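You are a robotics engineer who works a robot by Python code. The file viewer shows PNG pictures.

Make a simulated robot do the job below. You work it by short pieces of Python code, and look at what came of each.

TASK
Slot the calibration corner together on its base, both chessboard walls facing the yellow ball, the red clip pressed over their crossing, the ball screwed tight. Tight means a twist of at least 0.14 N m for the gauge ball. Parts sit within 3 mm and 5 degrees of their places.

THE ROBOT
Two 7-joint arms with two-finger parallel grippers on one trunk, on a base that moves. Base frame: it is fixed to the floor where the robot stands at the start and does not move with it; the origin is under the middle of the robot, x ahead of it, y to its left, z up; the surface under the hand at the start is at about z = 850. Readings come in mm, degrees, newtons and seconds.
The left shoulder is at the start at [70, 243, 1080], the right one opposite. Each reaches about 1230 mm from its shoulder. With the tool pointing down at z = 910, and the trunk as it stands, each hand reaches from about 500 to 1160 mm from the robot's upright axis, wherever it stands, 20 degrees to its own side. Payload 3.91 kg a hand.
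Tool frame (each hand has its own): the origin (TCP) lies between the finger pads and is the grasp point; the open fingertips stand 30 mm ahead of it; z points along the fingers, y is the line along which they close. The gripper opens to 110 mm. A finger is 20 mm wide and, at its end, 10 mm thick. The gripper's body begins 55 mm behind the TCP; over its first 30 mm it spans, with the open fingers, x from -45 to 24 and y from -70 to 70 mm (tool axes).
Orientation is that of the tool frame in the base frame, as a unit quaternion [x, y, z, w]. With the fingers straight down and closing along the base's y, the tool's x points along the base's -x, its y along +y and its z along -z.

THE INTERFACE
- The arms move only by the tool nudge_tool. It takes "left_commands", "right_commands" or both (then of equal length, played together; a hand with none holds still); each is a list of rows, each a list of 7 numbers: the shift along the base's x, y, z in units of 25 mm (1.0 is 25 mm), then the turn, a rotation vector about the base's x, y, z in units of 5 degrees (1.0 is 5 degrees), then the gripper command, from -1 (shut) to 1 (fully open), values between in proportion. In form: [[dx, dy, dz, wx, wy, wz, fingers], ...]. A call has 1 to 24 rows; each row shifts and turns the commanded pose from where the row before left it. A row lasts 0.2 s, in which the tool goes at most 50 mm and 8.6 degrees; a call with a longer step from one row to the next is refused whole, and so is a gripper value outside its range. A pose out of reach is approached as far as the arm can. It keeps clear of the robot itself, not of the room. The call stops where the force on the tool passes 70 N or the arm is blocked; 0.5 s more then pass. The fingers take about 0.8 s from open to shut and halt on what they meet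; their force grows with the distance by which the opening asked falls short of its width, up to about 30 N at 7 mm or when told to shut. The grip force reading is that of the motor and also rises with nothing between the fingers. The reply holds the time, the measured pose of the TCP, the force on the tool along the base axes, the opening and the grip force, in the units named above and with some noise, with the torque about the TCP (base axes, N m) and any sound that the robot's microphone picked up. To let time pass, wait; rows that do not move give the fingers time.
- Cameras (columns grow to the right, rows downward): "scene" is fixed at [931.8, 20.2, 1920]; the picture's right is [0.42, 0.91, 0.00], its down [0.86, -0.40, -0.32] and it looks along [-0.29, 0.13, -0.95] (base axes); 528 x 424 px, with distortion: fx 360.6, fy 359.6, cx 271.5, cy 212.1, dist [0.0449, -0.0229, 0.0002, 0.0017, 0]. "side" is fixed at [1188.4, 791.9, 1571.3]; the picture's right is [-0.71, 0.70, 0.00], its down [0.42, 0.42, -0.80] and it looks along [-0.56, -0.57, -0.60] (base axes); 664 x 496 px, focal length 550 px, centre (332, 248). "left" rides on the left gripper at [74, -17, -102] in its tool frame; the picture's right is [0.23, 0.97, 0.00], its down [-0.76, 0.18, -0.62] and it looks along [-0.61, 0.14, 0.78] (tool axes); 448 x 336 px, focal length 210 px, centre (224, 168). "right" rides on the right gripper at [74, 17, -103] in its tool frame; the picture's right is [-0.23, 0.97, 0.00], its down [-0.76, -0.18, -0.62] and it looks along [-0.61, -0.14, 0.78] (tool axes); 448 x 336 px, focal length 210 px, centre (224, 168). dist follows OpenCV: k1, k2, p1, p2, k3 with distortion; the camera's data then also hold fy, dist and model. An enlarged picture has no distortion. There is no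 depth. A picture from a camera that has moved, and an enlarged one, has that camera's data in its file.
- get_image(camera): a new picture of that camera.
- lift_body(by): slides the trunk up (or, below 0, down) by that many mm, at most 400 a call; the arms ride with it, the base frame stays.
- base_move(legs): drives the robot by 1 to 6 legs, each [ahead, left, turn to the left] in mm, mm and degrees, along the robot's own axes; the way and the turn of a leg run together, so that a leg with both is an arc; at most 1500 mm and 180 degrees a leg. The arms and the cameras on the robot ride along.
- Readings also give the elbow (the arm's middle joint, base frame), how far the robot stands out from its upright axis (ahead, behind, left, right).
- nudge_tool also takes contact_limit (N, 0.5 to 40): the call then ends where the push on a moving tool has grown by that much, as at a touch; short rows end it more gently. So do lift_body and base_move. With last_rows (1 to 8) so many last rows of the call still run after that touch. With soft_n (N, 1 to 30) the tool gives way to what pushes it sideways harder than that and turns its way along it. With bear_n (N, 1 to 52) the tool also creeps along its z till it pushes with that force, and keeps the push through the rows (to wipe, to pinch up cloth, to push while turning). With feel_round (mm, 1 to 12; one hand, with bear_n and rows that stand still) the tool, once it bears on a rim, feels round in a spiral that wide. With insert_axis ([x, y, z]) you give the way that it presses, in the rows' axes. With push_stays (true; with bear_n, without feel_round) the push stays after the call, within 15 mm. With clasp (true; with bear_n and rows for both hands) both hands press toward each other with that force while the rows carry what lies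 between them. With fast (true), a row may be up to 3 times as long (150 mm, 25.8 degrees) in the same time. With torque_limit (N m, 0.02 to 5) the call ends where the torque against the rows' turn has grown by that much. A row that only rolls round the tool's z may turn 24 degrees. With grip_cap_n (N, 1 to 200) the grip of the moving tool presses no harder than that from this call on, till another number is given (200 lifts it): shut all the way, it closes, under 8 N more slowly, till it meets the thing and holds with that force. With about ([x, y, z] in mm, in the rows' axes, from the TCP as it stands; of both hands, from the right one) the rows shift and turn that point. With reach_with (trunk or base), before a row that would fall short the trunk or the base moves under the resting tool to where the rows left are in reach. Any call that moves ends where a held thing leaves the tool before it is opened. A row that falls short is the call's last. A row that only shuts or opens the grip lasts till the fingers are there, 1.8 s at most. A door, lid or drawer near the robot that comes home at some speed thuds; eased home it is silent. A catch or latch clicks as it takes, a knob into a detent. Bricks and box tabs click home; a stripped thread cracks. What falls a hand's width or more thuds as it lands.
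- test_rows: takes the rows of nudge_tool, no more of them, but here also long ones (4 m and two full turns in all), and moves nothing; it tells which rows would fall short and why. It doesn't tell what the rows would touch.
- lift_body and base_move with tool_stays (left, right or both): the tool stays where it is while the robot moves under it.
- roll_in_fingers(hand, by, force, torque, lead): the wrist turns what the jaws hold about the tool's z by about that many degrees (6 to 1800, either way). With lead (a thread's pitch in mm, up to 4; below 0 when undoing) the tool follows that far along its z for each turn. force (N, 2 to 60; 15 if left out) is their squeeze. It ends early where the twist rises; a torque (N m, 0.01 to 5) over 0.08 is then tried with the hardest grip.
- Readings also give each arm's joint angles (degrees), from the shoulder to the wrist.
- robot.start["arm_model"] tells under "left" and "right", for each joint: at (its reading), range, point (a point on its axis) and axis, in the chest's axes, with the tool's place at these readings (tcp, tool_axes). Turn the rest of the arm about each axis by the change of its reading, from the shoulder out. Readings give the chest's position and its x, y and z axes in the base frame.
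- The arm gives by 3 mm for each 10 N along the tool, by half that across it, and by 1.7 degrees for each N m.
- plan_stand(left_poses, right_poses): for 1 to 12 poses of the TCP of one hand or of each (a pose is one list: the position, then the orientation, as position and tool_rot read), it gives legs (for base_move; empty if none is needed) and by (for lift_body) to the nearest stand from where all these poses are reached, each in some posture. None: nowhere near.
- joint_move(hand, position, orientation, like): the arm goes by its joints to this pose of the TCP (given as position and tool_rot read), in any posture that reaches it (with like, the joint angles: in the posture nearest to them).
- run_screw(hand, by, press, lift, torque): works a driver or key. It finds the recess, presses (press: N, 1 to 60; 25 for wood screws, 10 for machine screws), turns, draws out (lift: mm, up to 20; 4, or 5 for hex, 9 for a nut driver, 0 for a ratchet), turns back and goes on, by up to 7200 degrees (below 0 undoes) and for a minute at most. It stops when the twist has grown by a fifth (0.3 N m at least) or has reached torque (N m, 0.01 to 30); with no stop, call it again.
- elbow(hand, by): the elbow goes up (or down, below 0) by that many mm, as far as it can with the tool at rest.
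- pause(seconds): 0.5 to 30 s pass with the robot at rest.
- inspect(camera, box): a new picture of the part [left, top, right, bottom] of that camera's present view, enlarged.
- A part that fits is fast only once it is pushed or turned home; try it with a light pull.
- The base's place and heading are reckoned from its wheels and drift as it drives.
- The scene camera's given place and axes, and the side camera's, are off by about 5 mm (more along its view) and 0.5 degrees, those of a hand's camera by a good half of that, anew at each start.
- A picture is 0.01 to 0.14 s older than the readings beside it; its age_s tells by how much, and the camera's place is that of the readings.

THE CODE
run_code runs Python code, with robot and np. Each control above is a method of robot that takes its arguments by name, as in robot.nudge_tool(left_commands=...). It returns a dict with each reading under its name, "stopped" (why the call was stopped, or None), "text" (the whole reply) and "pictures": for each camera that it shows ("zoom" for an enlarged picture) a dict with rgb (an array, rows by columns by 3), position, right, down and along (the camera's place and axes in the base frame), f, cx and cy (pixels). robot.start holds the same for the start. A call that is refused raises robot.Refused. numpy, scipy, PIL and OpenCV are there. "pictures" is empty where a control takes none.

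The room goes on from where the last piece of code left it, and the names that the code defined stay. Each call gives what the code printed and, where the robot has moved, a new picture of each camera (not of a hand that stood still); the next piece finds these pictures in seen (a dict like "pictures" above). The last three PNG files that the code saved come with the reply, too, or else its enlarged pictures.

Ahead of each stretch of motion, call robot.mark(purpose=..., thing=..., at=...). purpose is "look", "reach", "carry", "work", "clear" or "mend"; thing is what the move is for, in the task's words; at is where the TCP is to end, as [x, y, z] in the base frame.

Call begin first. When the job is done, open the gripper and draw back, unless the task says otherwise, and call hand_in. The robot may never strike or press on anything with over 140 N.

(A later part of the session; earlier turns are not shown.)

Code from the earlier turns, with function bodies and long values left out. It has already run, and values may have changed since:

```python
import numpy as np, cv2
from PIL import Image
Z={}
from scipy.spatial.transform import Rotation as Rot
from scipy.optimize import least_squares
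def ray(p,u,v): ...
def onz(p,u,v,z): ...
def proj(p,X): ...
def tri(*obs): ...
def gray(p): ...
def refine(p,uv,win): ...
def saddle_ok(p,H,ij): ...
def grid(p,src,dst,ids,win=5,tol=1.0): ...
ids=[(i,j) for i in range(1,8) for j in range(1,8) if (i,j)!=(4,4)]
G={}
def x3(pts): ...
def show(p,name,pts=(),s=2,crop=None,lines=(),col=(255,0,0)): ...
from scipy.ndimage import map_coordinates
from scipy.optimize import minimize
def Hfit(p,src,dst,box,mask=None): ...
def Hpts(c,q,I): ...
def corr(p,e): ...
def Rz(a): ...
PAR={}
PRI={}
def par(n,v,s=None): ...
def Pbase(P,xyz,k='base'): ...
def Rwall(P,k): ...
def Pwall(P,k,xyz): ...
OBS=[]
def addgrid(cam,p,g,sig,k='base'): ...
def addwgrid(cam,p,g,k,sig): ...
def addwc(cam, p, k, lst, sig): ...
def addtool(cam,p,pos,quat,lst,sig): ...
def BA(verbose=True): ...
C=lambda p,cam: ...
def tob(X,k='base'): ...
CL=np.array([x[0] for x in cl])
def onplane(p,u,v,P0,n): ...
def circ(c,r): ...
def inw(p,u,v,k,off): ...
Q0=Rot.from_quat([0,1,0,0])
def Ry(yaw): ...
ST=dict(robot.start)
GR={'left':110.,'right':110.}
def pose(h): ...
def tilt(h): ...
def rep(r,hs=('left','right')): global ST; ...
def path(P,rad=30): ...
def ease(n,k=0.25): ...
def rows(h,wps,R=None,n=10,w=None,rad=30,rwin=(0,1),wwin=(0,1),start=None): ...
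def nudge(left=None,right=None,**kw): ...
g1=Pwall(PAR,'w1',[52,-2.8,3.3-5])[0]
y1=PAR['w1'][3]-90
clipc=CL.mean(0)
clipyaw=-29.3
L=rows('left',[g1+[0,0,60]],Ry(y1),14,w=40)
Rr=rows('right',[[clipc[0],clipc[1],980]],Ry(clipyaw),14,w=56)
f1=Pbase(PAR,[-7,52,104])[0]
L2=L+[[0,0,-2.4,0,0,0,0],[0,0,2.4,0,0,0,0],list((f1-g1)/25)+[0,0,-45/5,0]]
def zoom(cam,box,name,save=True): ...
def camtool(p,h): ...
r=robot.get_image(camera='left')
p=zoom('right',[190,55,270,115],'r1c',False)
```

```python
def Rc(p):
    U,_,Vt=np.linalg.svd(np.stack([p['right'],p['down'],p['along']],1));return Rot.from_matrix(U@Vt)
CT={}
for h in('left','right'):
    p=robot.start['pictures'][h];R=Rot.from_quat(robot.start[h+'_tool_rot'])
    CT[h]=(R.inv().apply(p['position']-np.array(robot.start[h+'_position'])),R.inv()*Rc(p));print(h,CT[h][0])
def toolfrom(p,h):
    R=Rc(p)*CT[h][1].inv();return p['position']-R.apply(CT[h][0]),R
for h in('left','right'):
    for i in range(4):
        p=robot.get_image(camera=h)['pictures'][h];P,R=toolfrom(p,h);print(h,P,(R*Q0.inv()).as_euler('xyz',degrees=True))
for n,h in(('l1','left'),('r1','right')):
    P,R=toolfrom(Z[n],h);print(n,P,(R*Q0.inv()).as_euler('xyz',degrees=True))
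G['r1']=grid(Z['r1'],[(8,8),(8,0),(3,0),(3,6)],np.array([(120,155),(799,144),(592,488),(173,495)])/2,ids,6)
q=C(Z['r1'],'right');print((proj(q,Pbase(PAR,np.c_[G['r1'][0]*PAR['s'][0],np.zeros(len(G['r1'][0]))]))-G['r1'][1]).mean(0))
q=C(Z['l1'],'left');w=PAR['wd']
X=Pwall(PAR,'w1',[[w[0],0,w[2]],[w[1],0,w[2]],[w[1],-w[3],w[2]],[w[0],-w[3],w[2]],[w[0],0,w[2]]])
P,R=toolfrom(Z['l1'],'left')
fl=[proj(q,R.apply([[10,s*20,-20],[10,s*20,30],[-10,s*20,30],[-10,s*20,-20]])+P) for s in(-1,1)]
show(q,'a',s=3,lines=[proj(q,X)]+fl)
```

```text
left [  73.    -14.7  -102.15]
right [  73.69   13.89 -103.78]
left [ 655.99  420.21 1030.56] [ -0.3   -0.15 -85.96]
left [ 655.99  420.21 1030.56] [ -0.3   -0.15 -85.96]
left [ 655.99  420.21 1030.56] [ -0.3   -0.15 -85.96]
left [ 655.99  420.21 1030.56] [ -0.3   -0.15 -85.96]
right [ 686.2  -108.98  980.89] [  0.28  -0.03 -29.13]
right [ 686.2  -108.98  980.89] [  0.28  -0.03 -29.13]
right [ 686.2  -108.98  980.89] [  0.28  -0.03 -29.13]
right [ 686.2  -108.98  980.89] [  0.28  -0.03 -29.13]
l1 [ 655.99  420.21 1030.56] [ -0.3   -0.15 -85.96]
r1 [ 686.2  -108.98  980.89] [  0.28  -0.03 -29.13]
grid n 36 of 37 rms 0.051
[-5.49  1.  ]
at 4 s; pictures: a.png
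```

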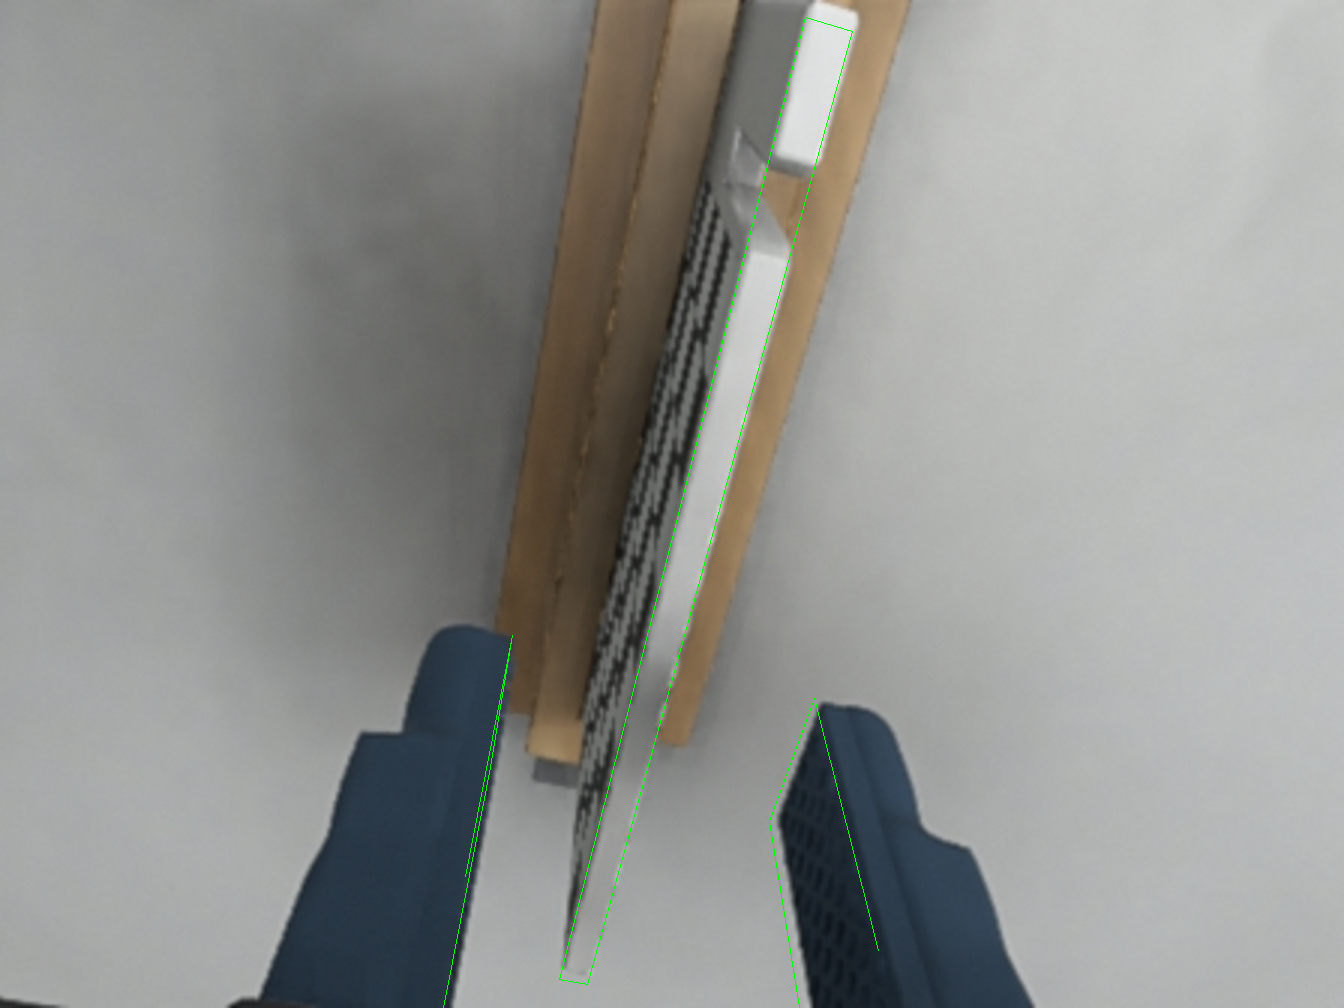

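```python
def jit(name,*ps):
    par(name,np.zeros(6),[.4,.4,.4,.06,.06,.06])
    for p in ps:p['jit']=name
jit('j0l',Z['l_base'],Z['l_w1'],Z['l_w2']);jit('j0r',Z['r_base2']);jit('j1l',Z['l1']);jit('j1r',Z['r1'],Z['r1c'])
addgrid('right',Z['r1'],G['r1'],1.0)
addwc('left',Z['l1'],'w1',[(0,0,813/3,1/3),(0,1,859/3,12/3),(1,0,565/3,968/3),(1,1,592/3,974/3)],1.)
par('clip',[685,-108,869.8,-29.3,15.],[9,9,9,9,.5])
def clippts(P,L):
    c=P['clip'];L=np.array(L,float);return np.c_[L[:,:2]*c[4],L[:,2]]@Rz(c[3]).T+c[:3]
def addclip(cam,p,lst,sig):
    L=np.array(lst,float);OBS.append((cam,p,lambda P,L=L:clippts(P,L[:,:3]),L[:,3:],sig,'clip'))
addclip('scene',Z['sc_clip2'],[(-1,-1,0,186,121),(-1,1,0,344,135),(1,1,0,322,293),(1,-1,0,161,282)],2)
addclip('side',Z['sd_clip2'],[(-1,-1,0,423,113),(-1,1,0,443,236),(1,1,0,222,268),(1,-1,0,204,146)],2)
addclip('right',Z['r1c'],[(-1,-1,0,218/2,281/2),(-1,1,0,555/2,202/2),(1,1,0,610/2,533/2),(1,-1,0,300/2,601/2)],2)
BA()
P,R=toolfrom(Z['l1'],'left');q=C(Z['l1'],'left')
for uv in[(514,636),(822,703)]:
    X=onplane(q,uv[0]/3,uv[1]/3,P+R.apply([0,0,30]),R.apply([0,0,1]));print(R.inv().apply(X-P))
g1=Pwall(PAR,'w1',[52,-2.8,PAR['wd'][2]-5])[0];y1=PAR['w1'][3]-90;print(g1,y1)
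```

```text
scene [-6.35 -0.54  1.05 -0.54  0.16 -0.04] +- [2.57 3.15 1.64 0.18 0.15 0.09]
side [ 1.44 -1.59  4.15 -0.2   0.1  -0.16] +- [1.78 1.25 1.5  0.08 0.11 0.06]
left [-3.21 -1.13  0.01  0.2   0.12  0.17] +- [0.58 1.   0.72 0.2  0.09 0.13]
right [-0.21  0.53  2.15 -0.08  0.21 -0.11] +- [1.35 0.88 0.87 0.14 0.15 0.11]
base [922.02 -33.13 868.22 139.02] +- [0.54 1.14 1.06 0.1 ]
s [14.97] +- [0.03]
sv [14.96] +- [0.14]
w1 [652.78 471.47 971.19   3.91   0.31   0.01] +- [0.48 0.5  0.95 0.13 0.28 0.16]
w2 [647.44 550.99 971.5    3.86   0.24   0.07] +- [0.58 0.61 1.02 0.15 0.27 0.18]
wd [-26.73 122.19   3.29   5.43] +- [0.23 0.33 0.47 0.18]
clip [ 685.56 -107.51  869.8   -29.38   14.91] +- [0.86 1.14 1.16 0.29 0.08]
side/base 0.16, scene/base 0.05, right/base 0.06, left/base 0.08, left/w1 0.09, left/w2 0.10, left/w1c 0.40, left/w2c 0.35, side/w1c 0.98, side/w2c 0.27, side/w1c 0.95, side/w2c 0.92, scene/w1c 1.02, scene/w2c 0.49, side/tool 2.11, side/tool 2.34, scene/tool 3.42, right/base 0.11, left/w1c 0.44, scene/clip 0.73, side/clip 0.79, right/clip 0.45
[  8.67 -19.27  30.  ]
[ 8.3  22.04 30.  ]
[659.11 419.78 969.46] -86.08989059298513
at 4 s; pictures: none, as the robot has not moved
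```

```python
def sync(h):
    p=robot.get_image(camera=h)['pictures'][h];P,R=toolfrom(p,h)
    ST[h+'_position']=P.tolist();ST[h+'_tool_rot']=R.as_quat().tolist();return P,R
sync('left')
r=nudge(rows('left',[g1+[-0.9,0,0]],Ry(y1),5,w=24))
P,R=sync('left');print(P,tilt('left'))
p=zoom('left',[150,0,310,190],'l2',False);q=C(p,'left');w=PAR['wd']
X=Pwall(PAR,'w1',[[w[0],0,w[2]],[w[1],0,w[2]],[w[1],-w[3],w[2]],[w[0],-w[3],w[2]],[w[0],0,w[2]]])
show(q,'a',s=2,lines=[proj(q,X)])
```

```text
t 5.7 stopped: None
left [660.6 419.4 970.6] rpy [ -0.09  -0.24 -86.03] F [-1.1, 0.0, 0.1] T [0.0, 0.03, 0.01] w 23.3 gf 0.1 elbow [277.6, 741.8, 1092.6] q [93.1, 71.4, -83.4, 116.4, 94.8, -97.7, -40.7]
["left joints allow a turn about the tool's z of: [130.0, -210.0]"]
[657.91 420.03 969.72] [  0.    -0.21 -85.99]
at 6 s; pictures: scene, left, side, a.png
```

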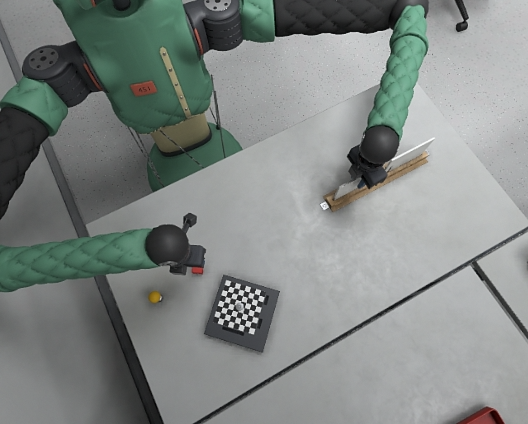

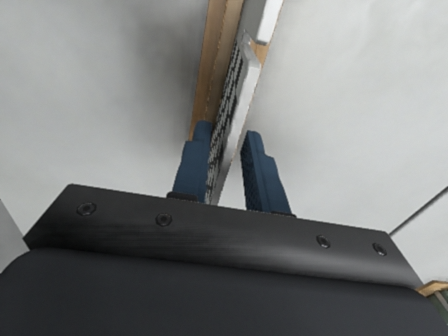

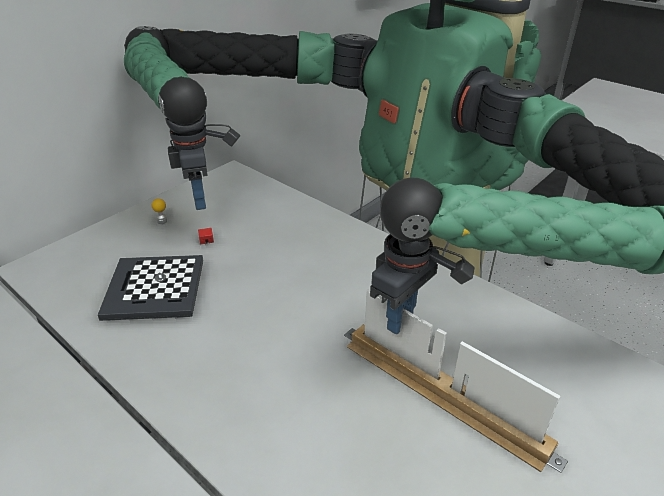

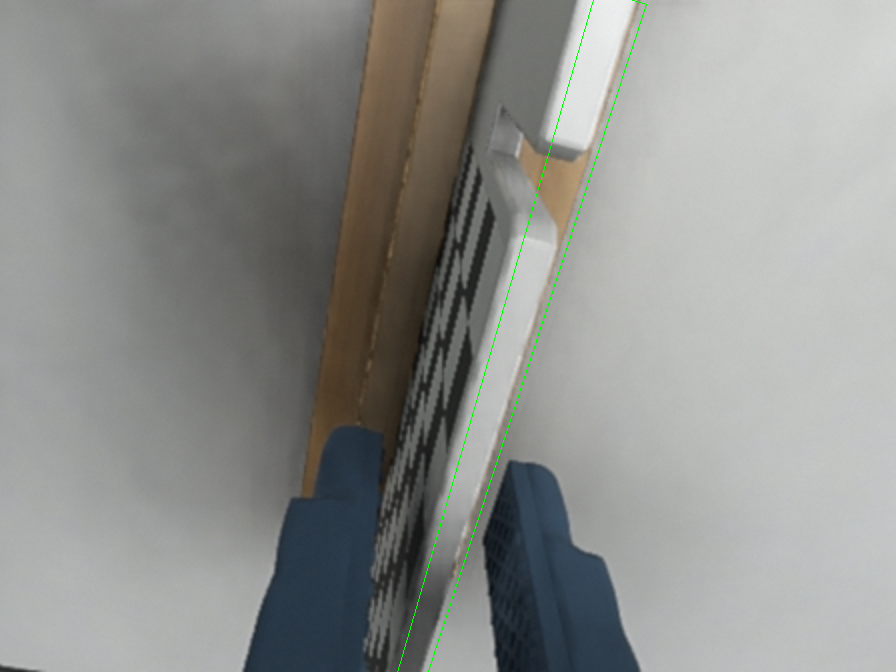

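```python
r=nudge([[0,0,0,0,0,0,-1]])
P,R=sync('left');print(P,tilt('left'))
p=zoom('left',[150,0,310,190],'l3',False);show(p,'a',s=2)
```

```text
t 6.6 stopped: None
left [660.2 419.7 970.8] rpy [  0.     0.   -86.11] F [-1.8, -0.2, 2.8] T [0.13, 0.26, 0.01] w 5.7 gf 30.3 elbow [277.6, 741.8, 1092.6] q [93.1, 71.4, -83.4, 116.4, 94.6, -97.9, -40.7]
["left joints allow a turn about the tool's z of: [130.0, -210.0]"]
[657.52 420.69 970.4 ] [  0.07   0.2  -85.94]
at 7 s; pictures: scene, left, side, a.png
```

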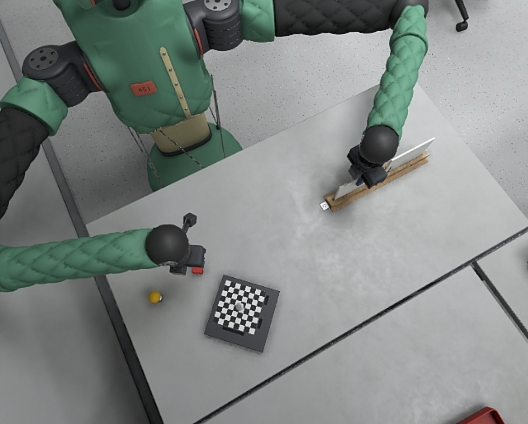

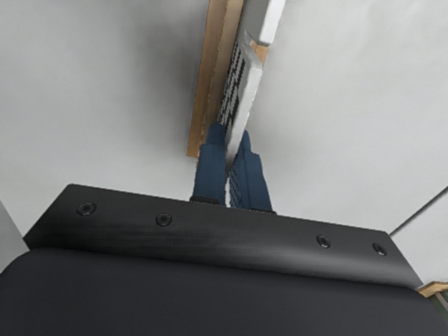

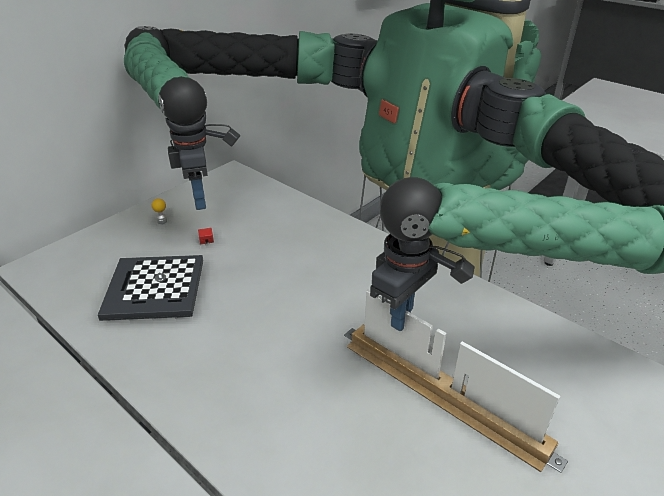

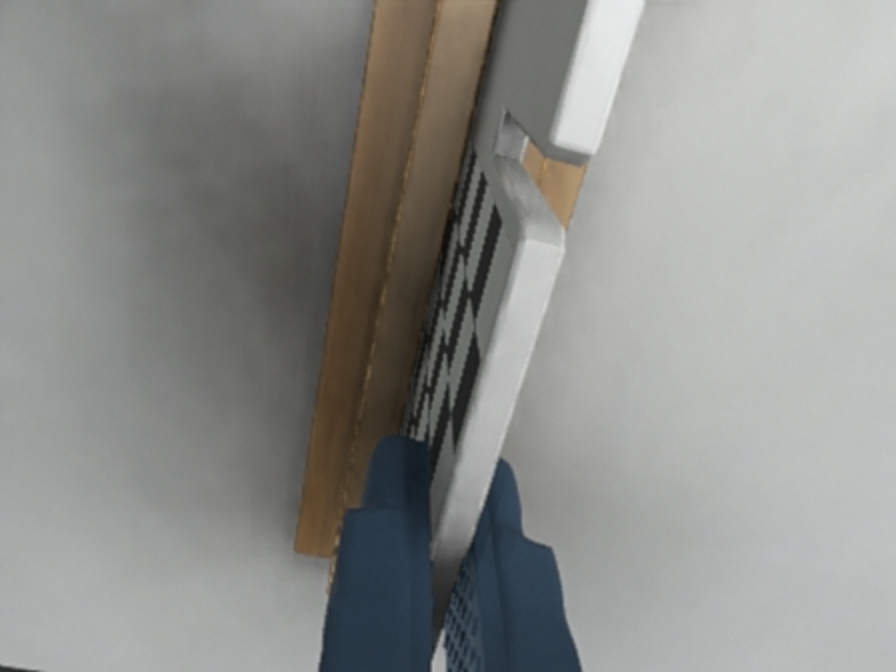

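```python
CT['left']=(np.array([74.,-17.,-102.]),CT['left'][1]);CT['right']=(np.array([74.,17.,-103.]),CT['right'][1])
P,R=sync('left');print(P)
by=PAR['base'][3]
f1=Pbase(PAR,[-7,52,0])[0];h1=np.r_[f1[:2],1008];yf1=by-270
robot.mark(purpose='carry',thing='first chessboard wall to the long slot of the base',at=[f1[0],f1[1],973])
a=P+[0,0,85];b=np.r_[f1[:2],1050]
L=rows('left',[a,b,h1],Ry(yf1),24,rad=[40,40],rwin=(0.12,0.9))
print(np.array(L)[:,:3]*25)
r=nudge(L)
P,R=sync('left');print(P,tilt('left'),h1,yf1)
```

```text
[659.89 419.86 970.56]
[[  0.     0.     4.32]
 [  0.     0.    12.66]
 [  0.     0.    20.13]
 [  1.17  -2.5   25.94]
 [  9.17 -19.52  19.75]
 [ 13.87 -29.54   1.63]
 [ 14.06 -29.93  -0.33]
 [ 14.06 -29.93  -0.33]
 [ 14.06 -29.93  -0.33]
 [ 14.06 -29.93  -0.33]
 [ 14.06 -29.93  -0.33]
 [ 14.06 -29.93  -0.33]
 [ 14.06 -29.93  -0.33]
 [ 14.06 -29.93  -0.33]
 [ 14.06 -29.93  -0.33]
 [ 14.06 -29.93  -0.33]
 [ 14.06 -29.93  -0.33]
 [ 14.06 -29.93  -0.33]
 [ 13.94 -29.68  -0.33]
 [ 12.98 -27.65  -0.59]
 [ 10.58 -22.52  -7.19]
 [  2.94  -6.25 -17.89]
 [  0.     0.   -12.66]
 [  0.     0.    -4.32]]
t 12.6 stopped: None
left [ 892.7  -76.7 1006.6] rpy [   0.42   -0.19 -131.07] F [0.0, -0.6, -0.9] T [0.02, 0.03, -0.02] w 5.7 gf 30.0 elbow [599.3, 336.8, 1132.1] q [95.7, 13.9, -84.5, 73.4, 93.0, -97.3, -71.1]
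["left joints allow a turn about the tool's z of: [100.0, -240.0]"]
[ 894.45  -77.61 1007.21] [   0.44   -0.29 -130.99] [ 893.21  -76.98 1008.  ] -130.98025265724002
at 13 s; pictures: scene, left, side
```

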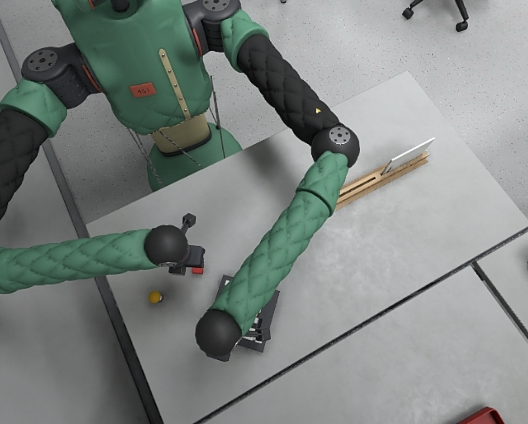

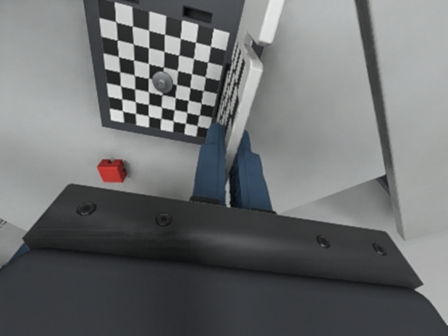

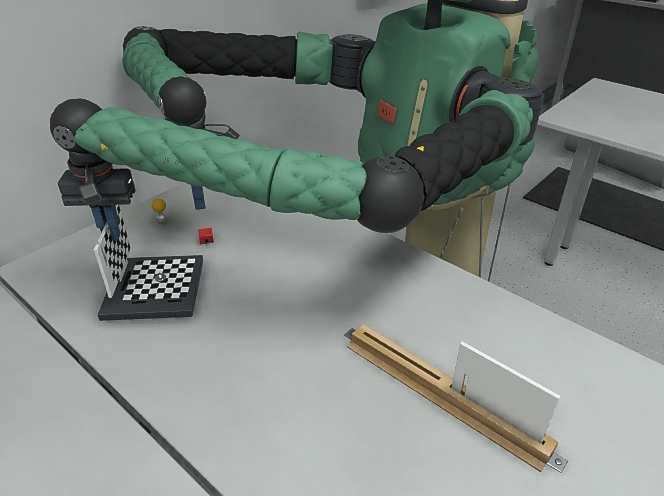

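```python
p=zoom('side',[70,198,210,308],'s4',False);show(p,'a',s=2)
p=zoom('left',[95,0,290,146],'l4',False);show(p,'b',s=3)
p=zoom('right',[295,75,448,185],'r4',False);show(p,'c',s=2)
```

```text
at 13 s; pictures: a.png, b.png, c.png
```

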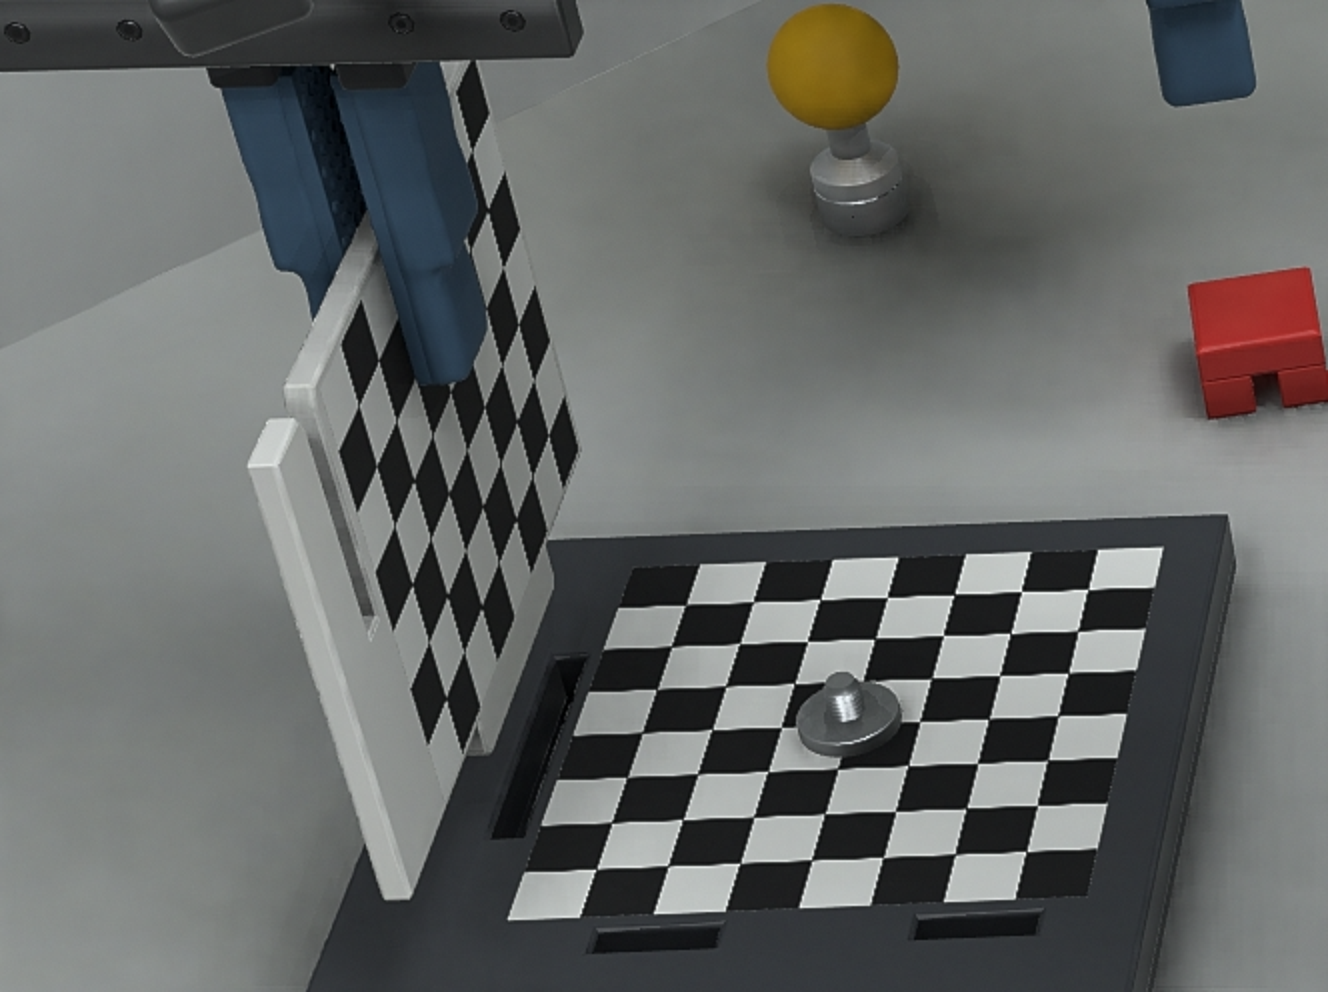

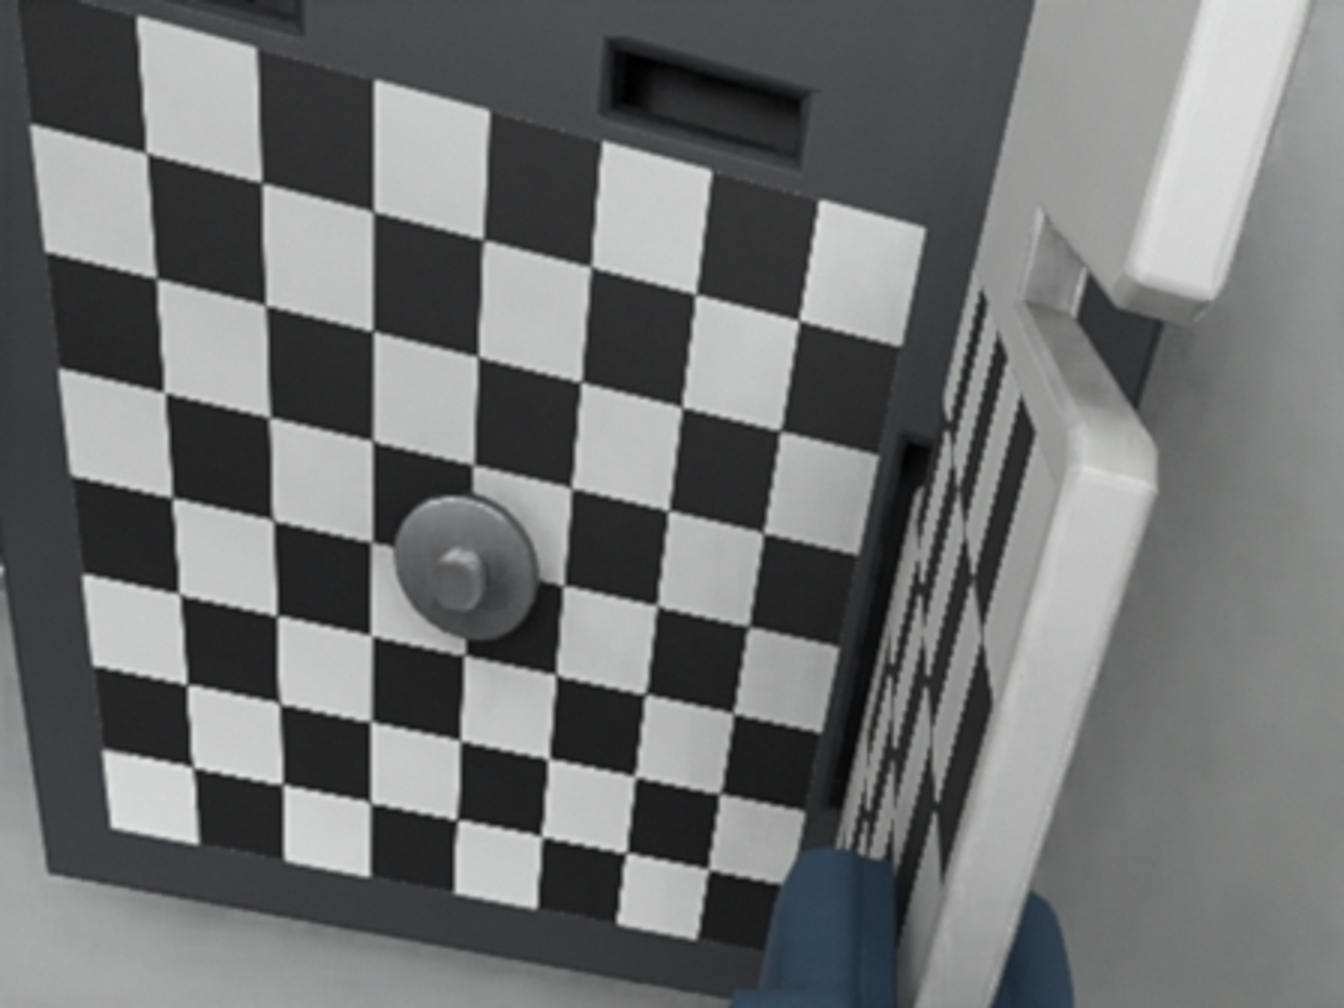

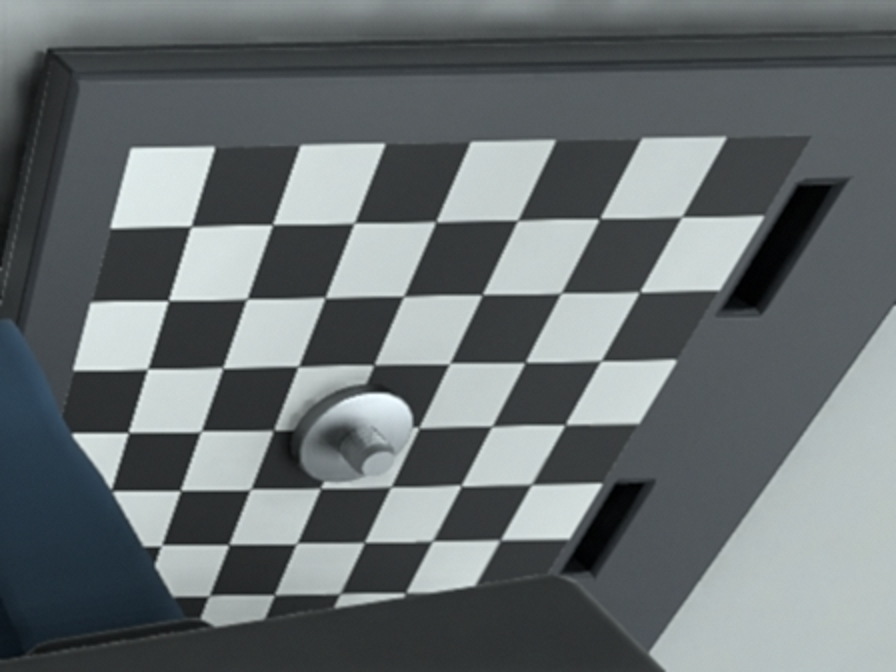

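```python
PRI['s']=(np.array([15.]),np.array([.005]));PRI['sv']=(np.array([15.]),np.array([.005]))
for n in list(PRI):
    if n.startswith('j'): PRI[n]=(np.zeros(6),np.array([1,1,1,.1,.1,.1]))
def autogrid(p,cam,win=6,k='base',I=ids):
    q=C(p,cam);c=np.array([(0,0),(8,0),(8,8),(0,8)],float)
    uv=proj(q,Pbase(PAR,np.c_[c*15,np.zeros(4)],k))
    h,w=p['rgb'].shape[:2];H=cv2.getPerspectiveTransform(c.astype(np.float32),uv.astype(np.float32))
    def m(P):
        u=cv2.perspectiveTransform(P[None],H)[0];return (u[:,0]>8)&(u[:,0]<w-8)&(u[:,1]>8)&(u[:,1]<h-8)
    # translation search first
    a,b=np.meshgrid(np.arange(0,8,.125)+.06,np.arange(0,8,.125)+.06);P=np.stack([a.ravel(),b.ravel()],1);P=P[m(P)]
    T=np.sin(np.pi*P[:,0])*np.sin(np.pi*P[:,1]);u=cv2.perspectiveTransform(P[None],H)[0]-.5;g=gray(p)
    best=max(((map_coordinates(g,[u[:,1]+dy,u[:,0]+dx],order=1,mode='nearest')@T,dx,dy) for dx in range(-12,13) for dy in range(-12,13)))
    return grid(p,c,uv+best[1:],I,win,0.6)
G['l4']=autogrid(Z['l4'],'left');G['s4']=autogrid(Z['s4'],'side')
jit('j4l',Z['l4']);PRI['j4l']=(np.zeros(6),np.array([1,1,1,.1,.1,.1]))
addgrid('left',Z['l4'],G['l4'],1.0);addgrid('side',Z['s4'],G['s4'],1.0)
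BA()
def pnp(p,cam,g,k='base',sig=0.15):
    q=C(p,cam);X=Pbase(PAR,np.c_[g[0]*15,np.zeros(len(g[0]))],k)
    s=np.array([1.5,1.5,1.5,.15,.15,.15]) if cam in('left','right') else np.array([.3,.3,.3,.01,.01,.01])
    r=least_squares(lambda e:np.r_[((proj(corr(q,e),X)-g[1])/sig).ravel(),e/s],np.zeros(6))
    print('pnp',cam,r.x,'rms',round(float(np.sqrt((r.fun[:-6]**2).mean())*sig),3));return corr(q,r.x)
ql=pnp(Z['l4'],'left',G['l4']);qs=pnp(Z['s4'],'side',G['s4'])
# wall pose in board frame: origin of its chess, small rotation
WB={'w1':np.array([[0,1,0],[1,0,0],[0,0,1]],float),'w2':np.eye(3)}
def Wpts(x,k,U,kb='base'):
    R=Rot.from_rotvec(np.radians(x[3:6])).as_matrix()@WB[k]
    return Pbase(PAR,np.atleast_2d(U)@R.T+x[:3],kb)
x=np.array([-4,0,142,0,0,0.])
Lp=np.array([(0,0,-15),(0,0,-30),(15,0,-15),(15,0,-30),(15,0,-90),(15,0,-105)],float)
print(proj(qs,Wpts(x,'w1',Lp))*2)
def wire(k):
    u0,u1,tp,T=-27,122.3,3.3,6
    L=[[(u0,0,tp),(u1,0,tp),(u1,0,-106),(u0,0,-106),(u0,0,tp),(u0,-T,tp),(u1,-T,tp),(u1,0,tp)],[(u0,-T,tp),(u0,-T,-106),(u0,0,-106)]]
    return [np.array(l,float) for l in L]
WI=np.array([(i*15,0,-j*15) for i in range(9) for j in range(8)],float)
show(qs,'a',proj(qs,Wpts(x,'w1',WI)),2,lines=[proj(qs,Wpts(x,'w1',l)) for l in wire('w1')])
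```

```text
grid n 46 of 46 rms 0.111
grid n 45 of 45 rms 0.127
scene [-4.94  0.28 -0.01 -0.48  0.04 -0.01] +- [2.62 3.07 0.94 0.17 0.15 0.07]
side [ 1.27 -0.82  3.68 -0.15  0.12 -0.16] +- [1.55 1.15 1.05 0.07 0.09 0.06]
left [-3.12 -1.45  0.23  0.17  0.07  0.2 ] +- [0.79 1.05 0.83 0.18 0.11 0.12]
right [-0.85  0.36  1.78 -0.11  0.13 -0.17] +- [1.12 1.09 1.11 0.16 0.16 0.13]
base [921.76 -33.94 867.53 139.04] +- [0.51 0.62 0.59 0.09]
s [15.] +- [0.]
sv [15.] +- [0.]
w1 [652.29 471.41 970.51   3.88   0.28  -0.02] +- [0.66 0.53 0.79 0.12 0.25 0.16]
w2 [646.96 550.97 970.75   3.83   0.2    0.06] +- [0.76 0.58 0.88 0.13 0.25 0.16]
wd [-26.74 122.38   3.35   5.43] +- [0.22 0.23 0.43 0.18]
clip [ 684.84 -108.56  869.12  -29.37   14.95] +- [0.58 0.63 0.68 0.29 0.08]
side/base 0.17, scene/base 0.05, right/base 0.03, left/base 0.07, left/w1 0.07, left/w2 0.07, left/w1c 0.38, left/w2c 0.36, side/w1c 0.97, side/w2c 0.30, side/w1c 0.99, side/w2c 0.93, scene/w1c 1.03, scene/w2c 0.49, side/tool 2.45, side/tool 2.51, scene/tool 3.19, right/base 0.09, left/w1c 0.33, scene/clip 0.77, side/clip 0.80, right/clip 0.39, left/base 0.12, side/base 0.19
pnp left [ 0.23  0.39  0.83  0.05 -0.03  0.06] rms 0.111
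pnp side [ 0.27  0.23 -0.6   0.01 -0.    0.01] rms 0.144
[[339.46 434.17]
 [358.25 495.65]
 [359.79 388.64]
 [378.17 449.79]
 [448.43 683.59]
 [465.23 739.48]]
at 13 s; pictures: a.png
```

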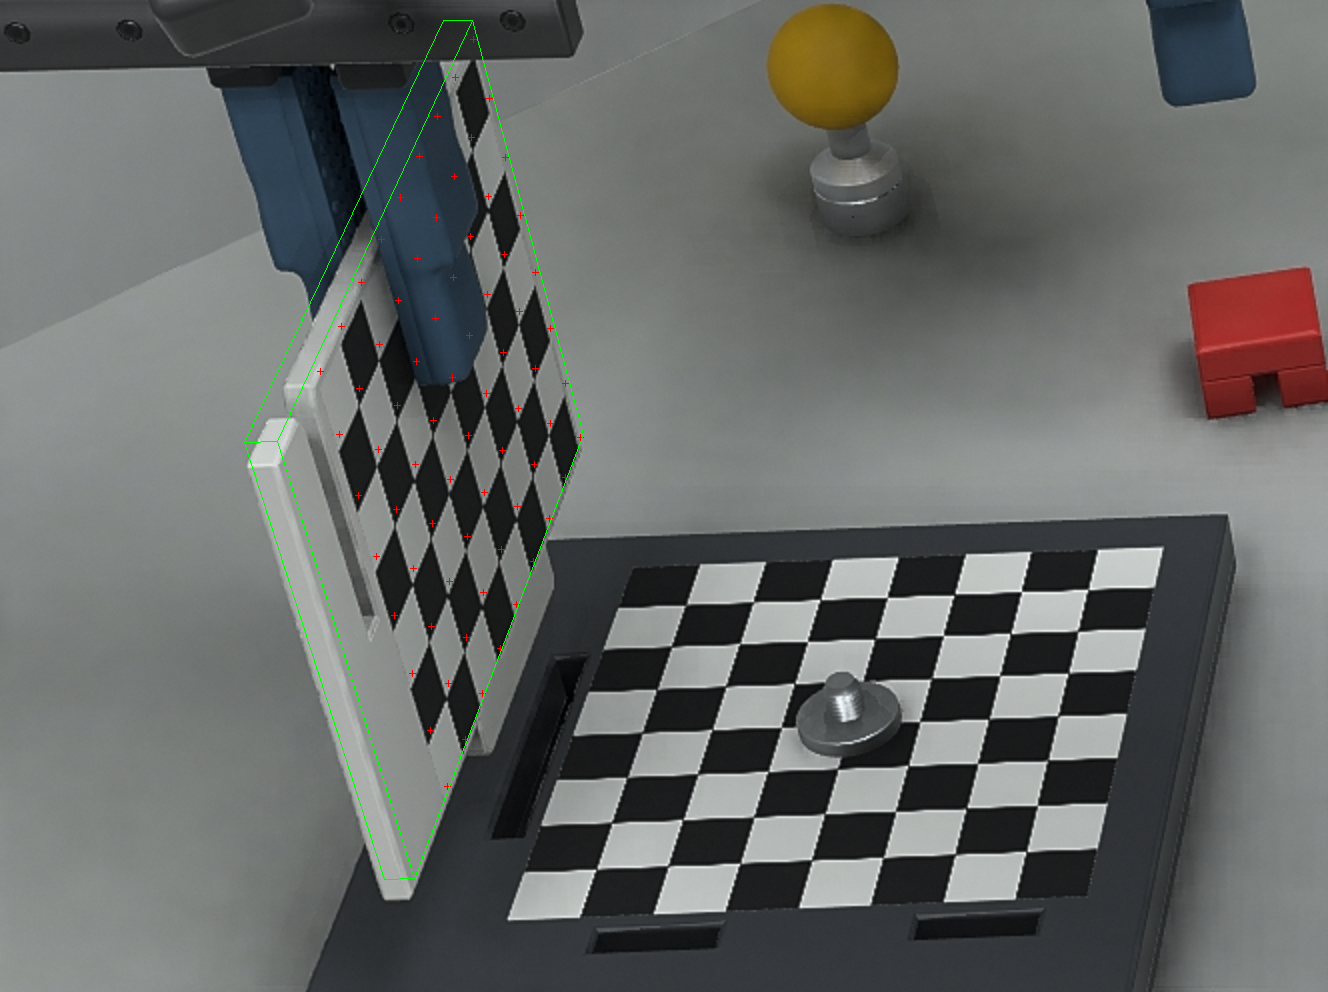

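```python
def wallfit(k,views,x0,kb='base',pts=()):
    a,b=np.meshgrid(np.arange(0,8,.1)+.05,np.arange(0,7,.1)+.05);P=np.stack([a.ravel(),b.ravel()],1)
    x=np.array(x0,float)
    for sg in(1.5,0.7):
        V=[]
        for q,mask in views:
            m=mask(P*15) ;U=np.c_[P[:,0]*15,np.zeros(len(P)),-P[:,1]*15]
            uv=proj(q,Wpts(x,k,U,kb));h,w=q['rgb'].shape[:2]
            m=m&(uv[:,0]>3)&(uv[:,0]<w-3)&(uv[:,1]>3)&(uv[:,1]<h-3)
            T=np.sin(np.pi*P[m,0])*np.sin(np.pi*P[m,1]);T-=T.mean();T/=np.linalg.norm(T)
            V.append((q,cv2.GaussianBlur(gray(q),(0,0),sg),U[m],T))
        def sc(x):
            o=[]
            for q,g,U,T in V:
                uv=proj(q,Wpts(x,k,U,kb))-.5;v=map_coordinates(g,[uv[:,1],uv[:,0]],order=1,mode='nearest');v=v-v.mean()
                o.append(abs(v@T)/np.linalg.norm(v))
            return np.array(o)
        def f(x): return -sc(x).sum()+sum(0.002*((proj(q,Wpts(x,k,U,kb))-uv)**2).sum() for q,U,uv in pts)
        x=minimize(f,x,method='Nelder-Mead',options=dict(initial_simplex=x+np.r_[np.zeros((1,6)),np.diag([.7,.7,.7,.3,.3,.3])],xatol=.005,fatol=1e-6,maxiter=3000)).x
    print('wall',x,'ncc',sc(x));return x
ms=lambda P:~((P[:,0]>35)&(P[:,0]<110)&(P[:,1]<50))
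ml=lambda P:(P[:,0]<35+P[:,1]*0.45)
pts=[(ql,np.array([(-3.2,0,-52.6),(-10.8,0,-52.6)]),np.array([(1020,301),(1042,207)])/3)]
x=wallfit('w1',[(qs,ms)],[-3.6,-2,139,0,0,0])
x=wallfit('w1',[(qs,ms),(ql,ml)],x)
show(qs,'a',proj(qs,Wpts(x,'w1',WI)),2,lines=[proj(qs,Wpts(x,'w1',l)) for l in wire('w1')])
show(ql,'b',proj(ql,Wpts(x,'w1',WI)),3,lines=[proj(ql,Wpts(x,'w1',l)) for l in wire('w1')])
def inwall(q,uv,x,k,off=0,kb='base'):
    O=Wpts(x,k,[0,0,0],kb)[0];R=(Wpts(x,k,np.eye(3),kb)-O).T
    return (onplane(q,*uv,O+R[:,1]*off,R[:,1])-O)@R
for uv in[(412,897),(492,752),(553,585),(480,718),(547,542),(581,450)]:print(uv,inwall(qs,np.array(uv)/2,x,'w1'))
print(inwall(ql,(921/3,487/3),x,'w1'))
p=zoom('side',[100,250,145,300],'s4t',False);show(p,'c',s=2)
```

```text
wall [ -3.57  -3.73 139.57   0.49   0.43  -0.25] ncc [0.86]
wall [ -4.55  -1.91 137.93   0.56   0.35  -0.28] ncc [0.86 0.83]
(412, 897) [ -26.99   -0.   -105.84]
(492, 752) [  29.41   -0.   -116.12]
(553, 585) [  84.87   -0.   -115.55]
(480, 718) [  28.46    0.   -105.88]
(547, 542) [  88.04   -0.   -105.99]
(581, 450) [ 120.82    0.   -105.6 ]
[  27.06    0.   -109.46]
at 13 s; pictures: a.png, b.png, c.png
```

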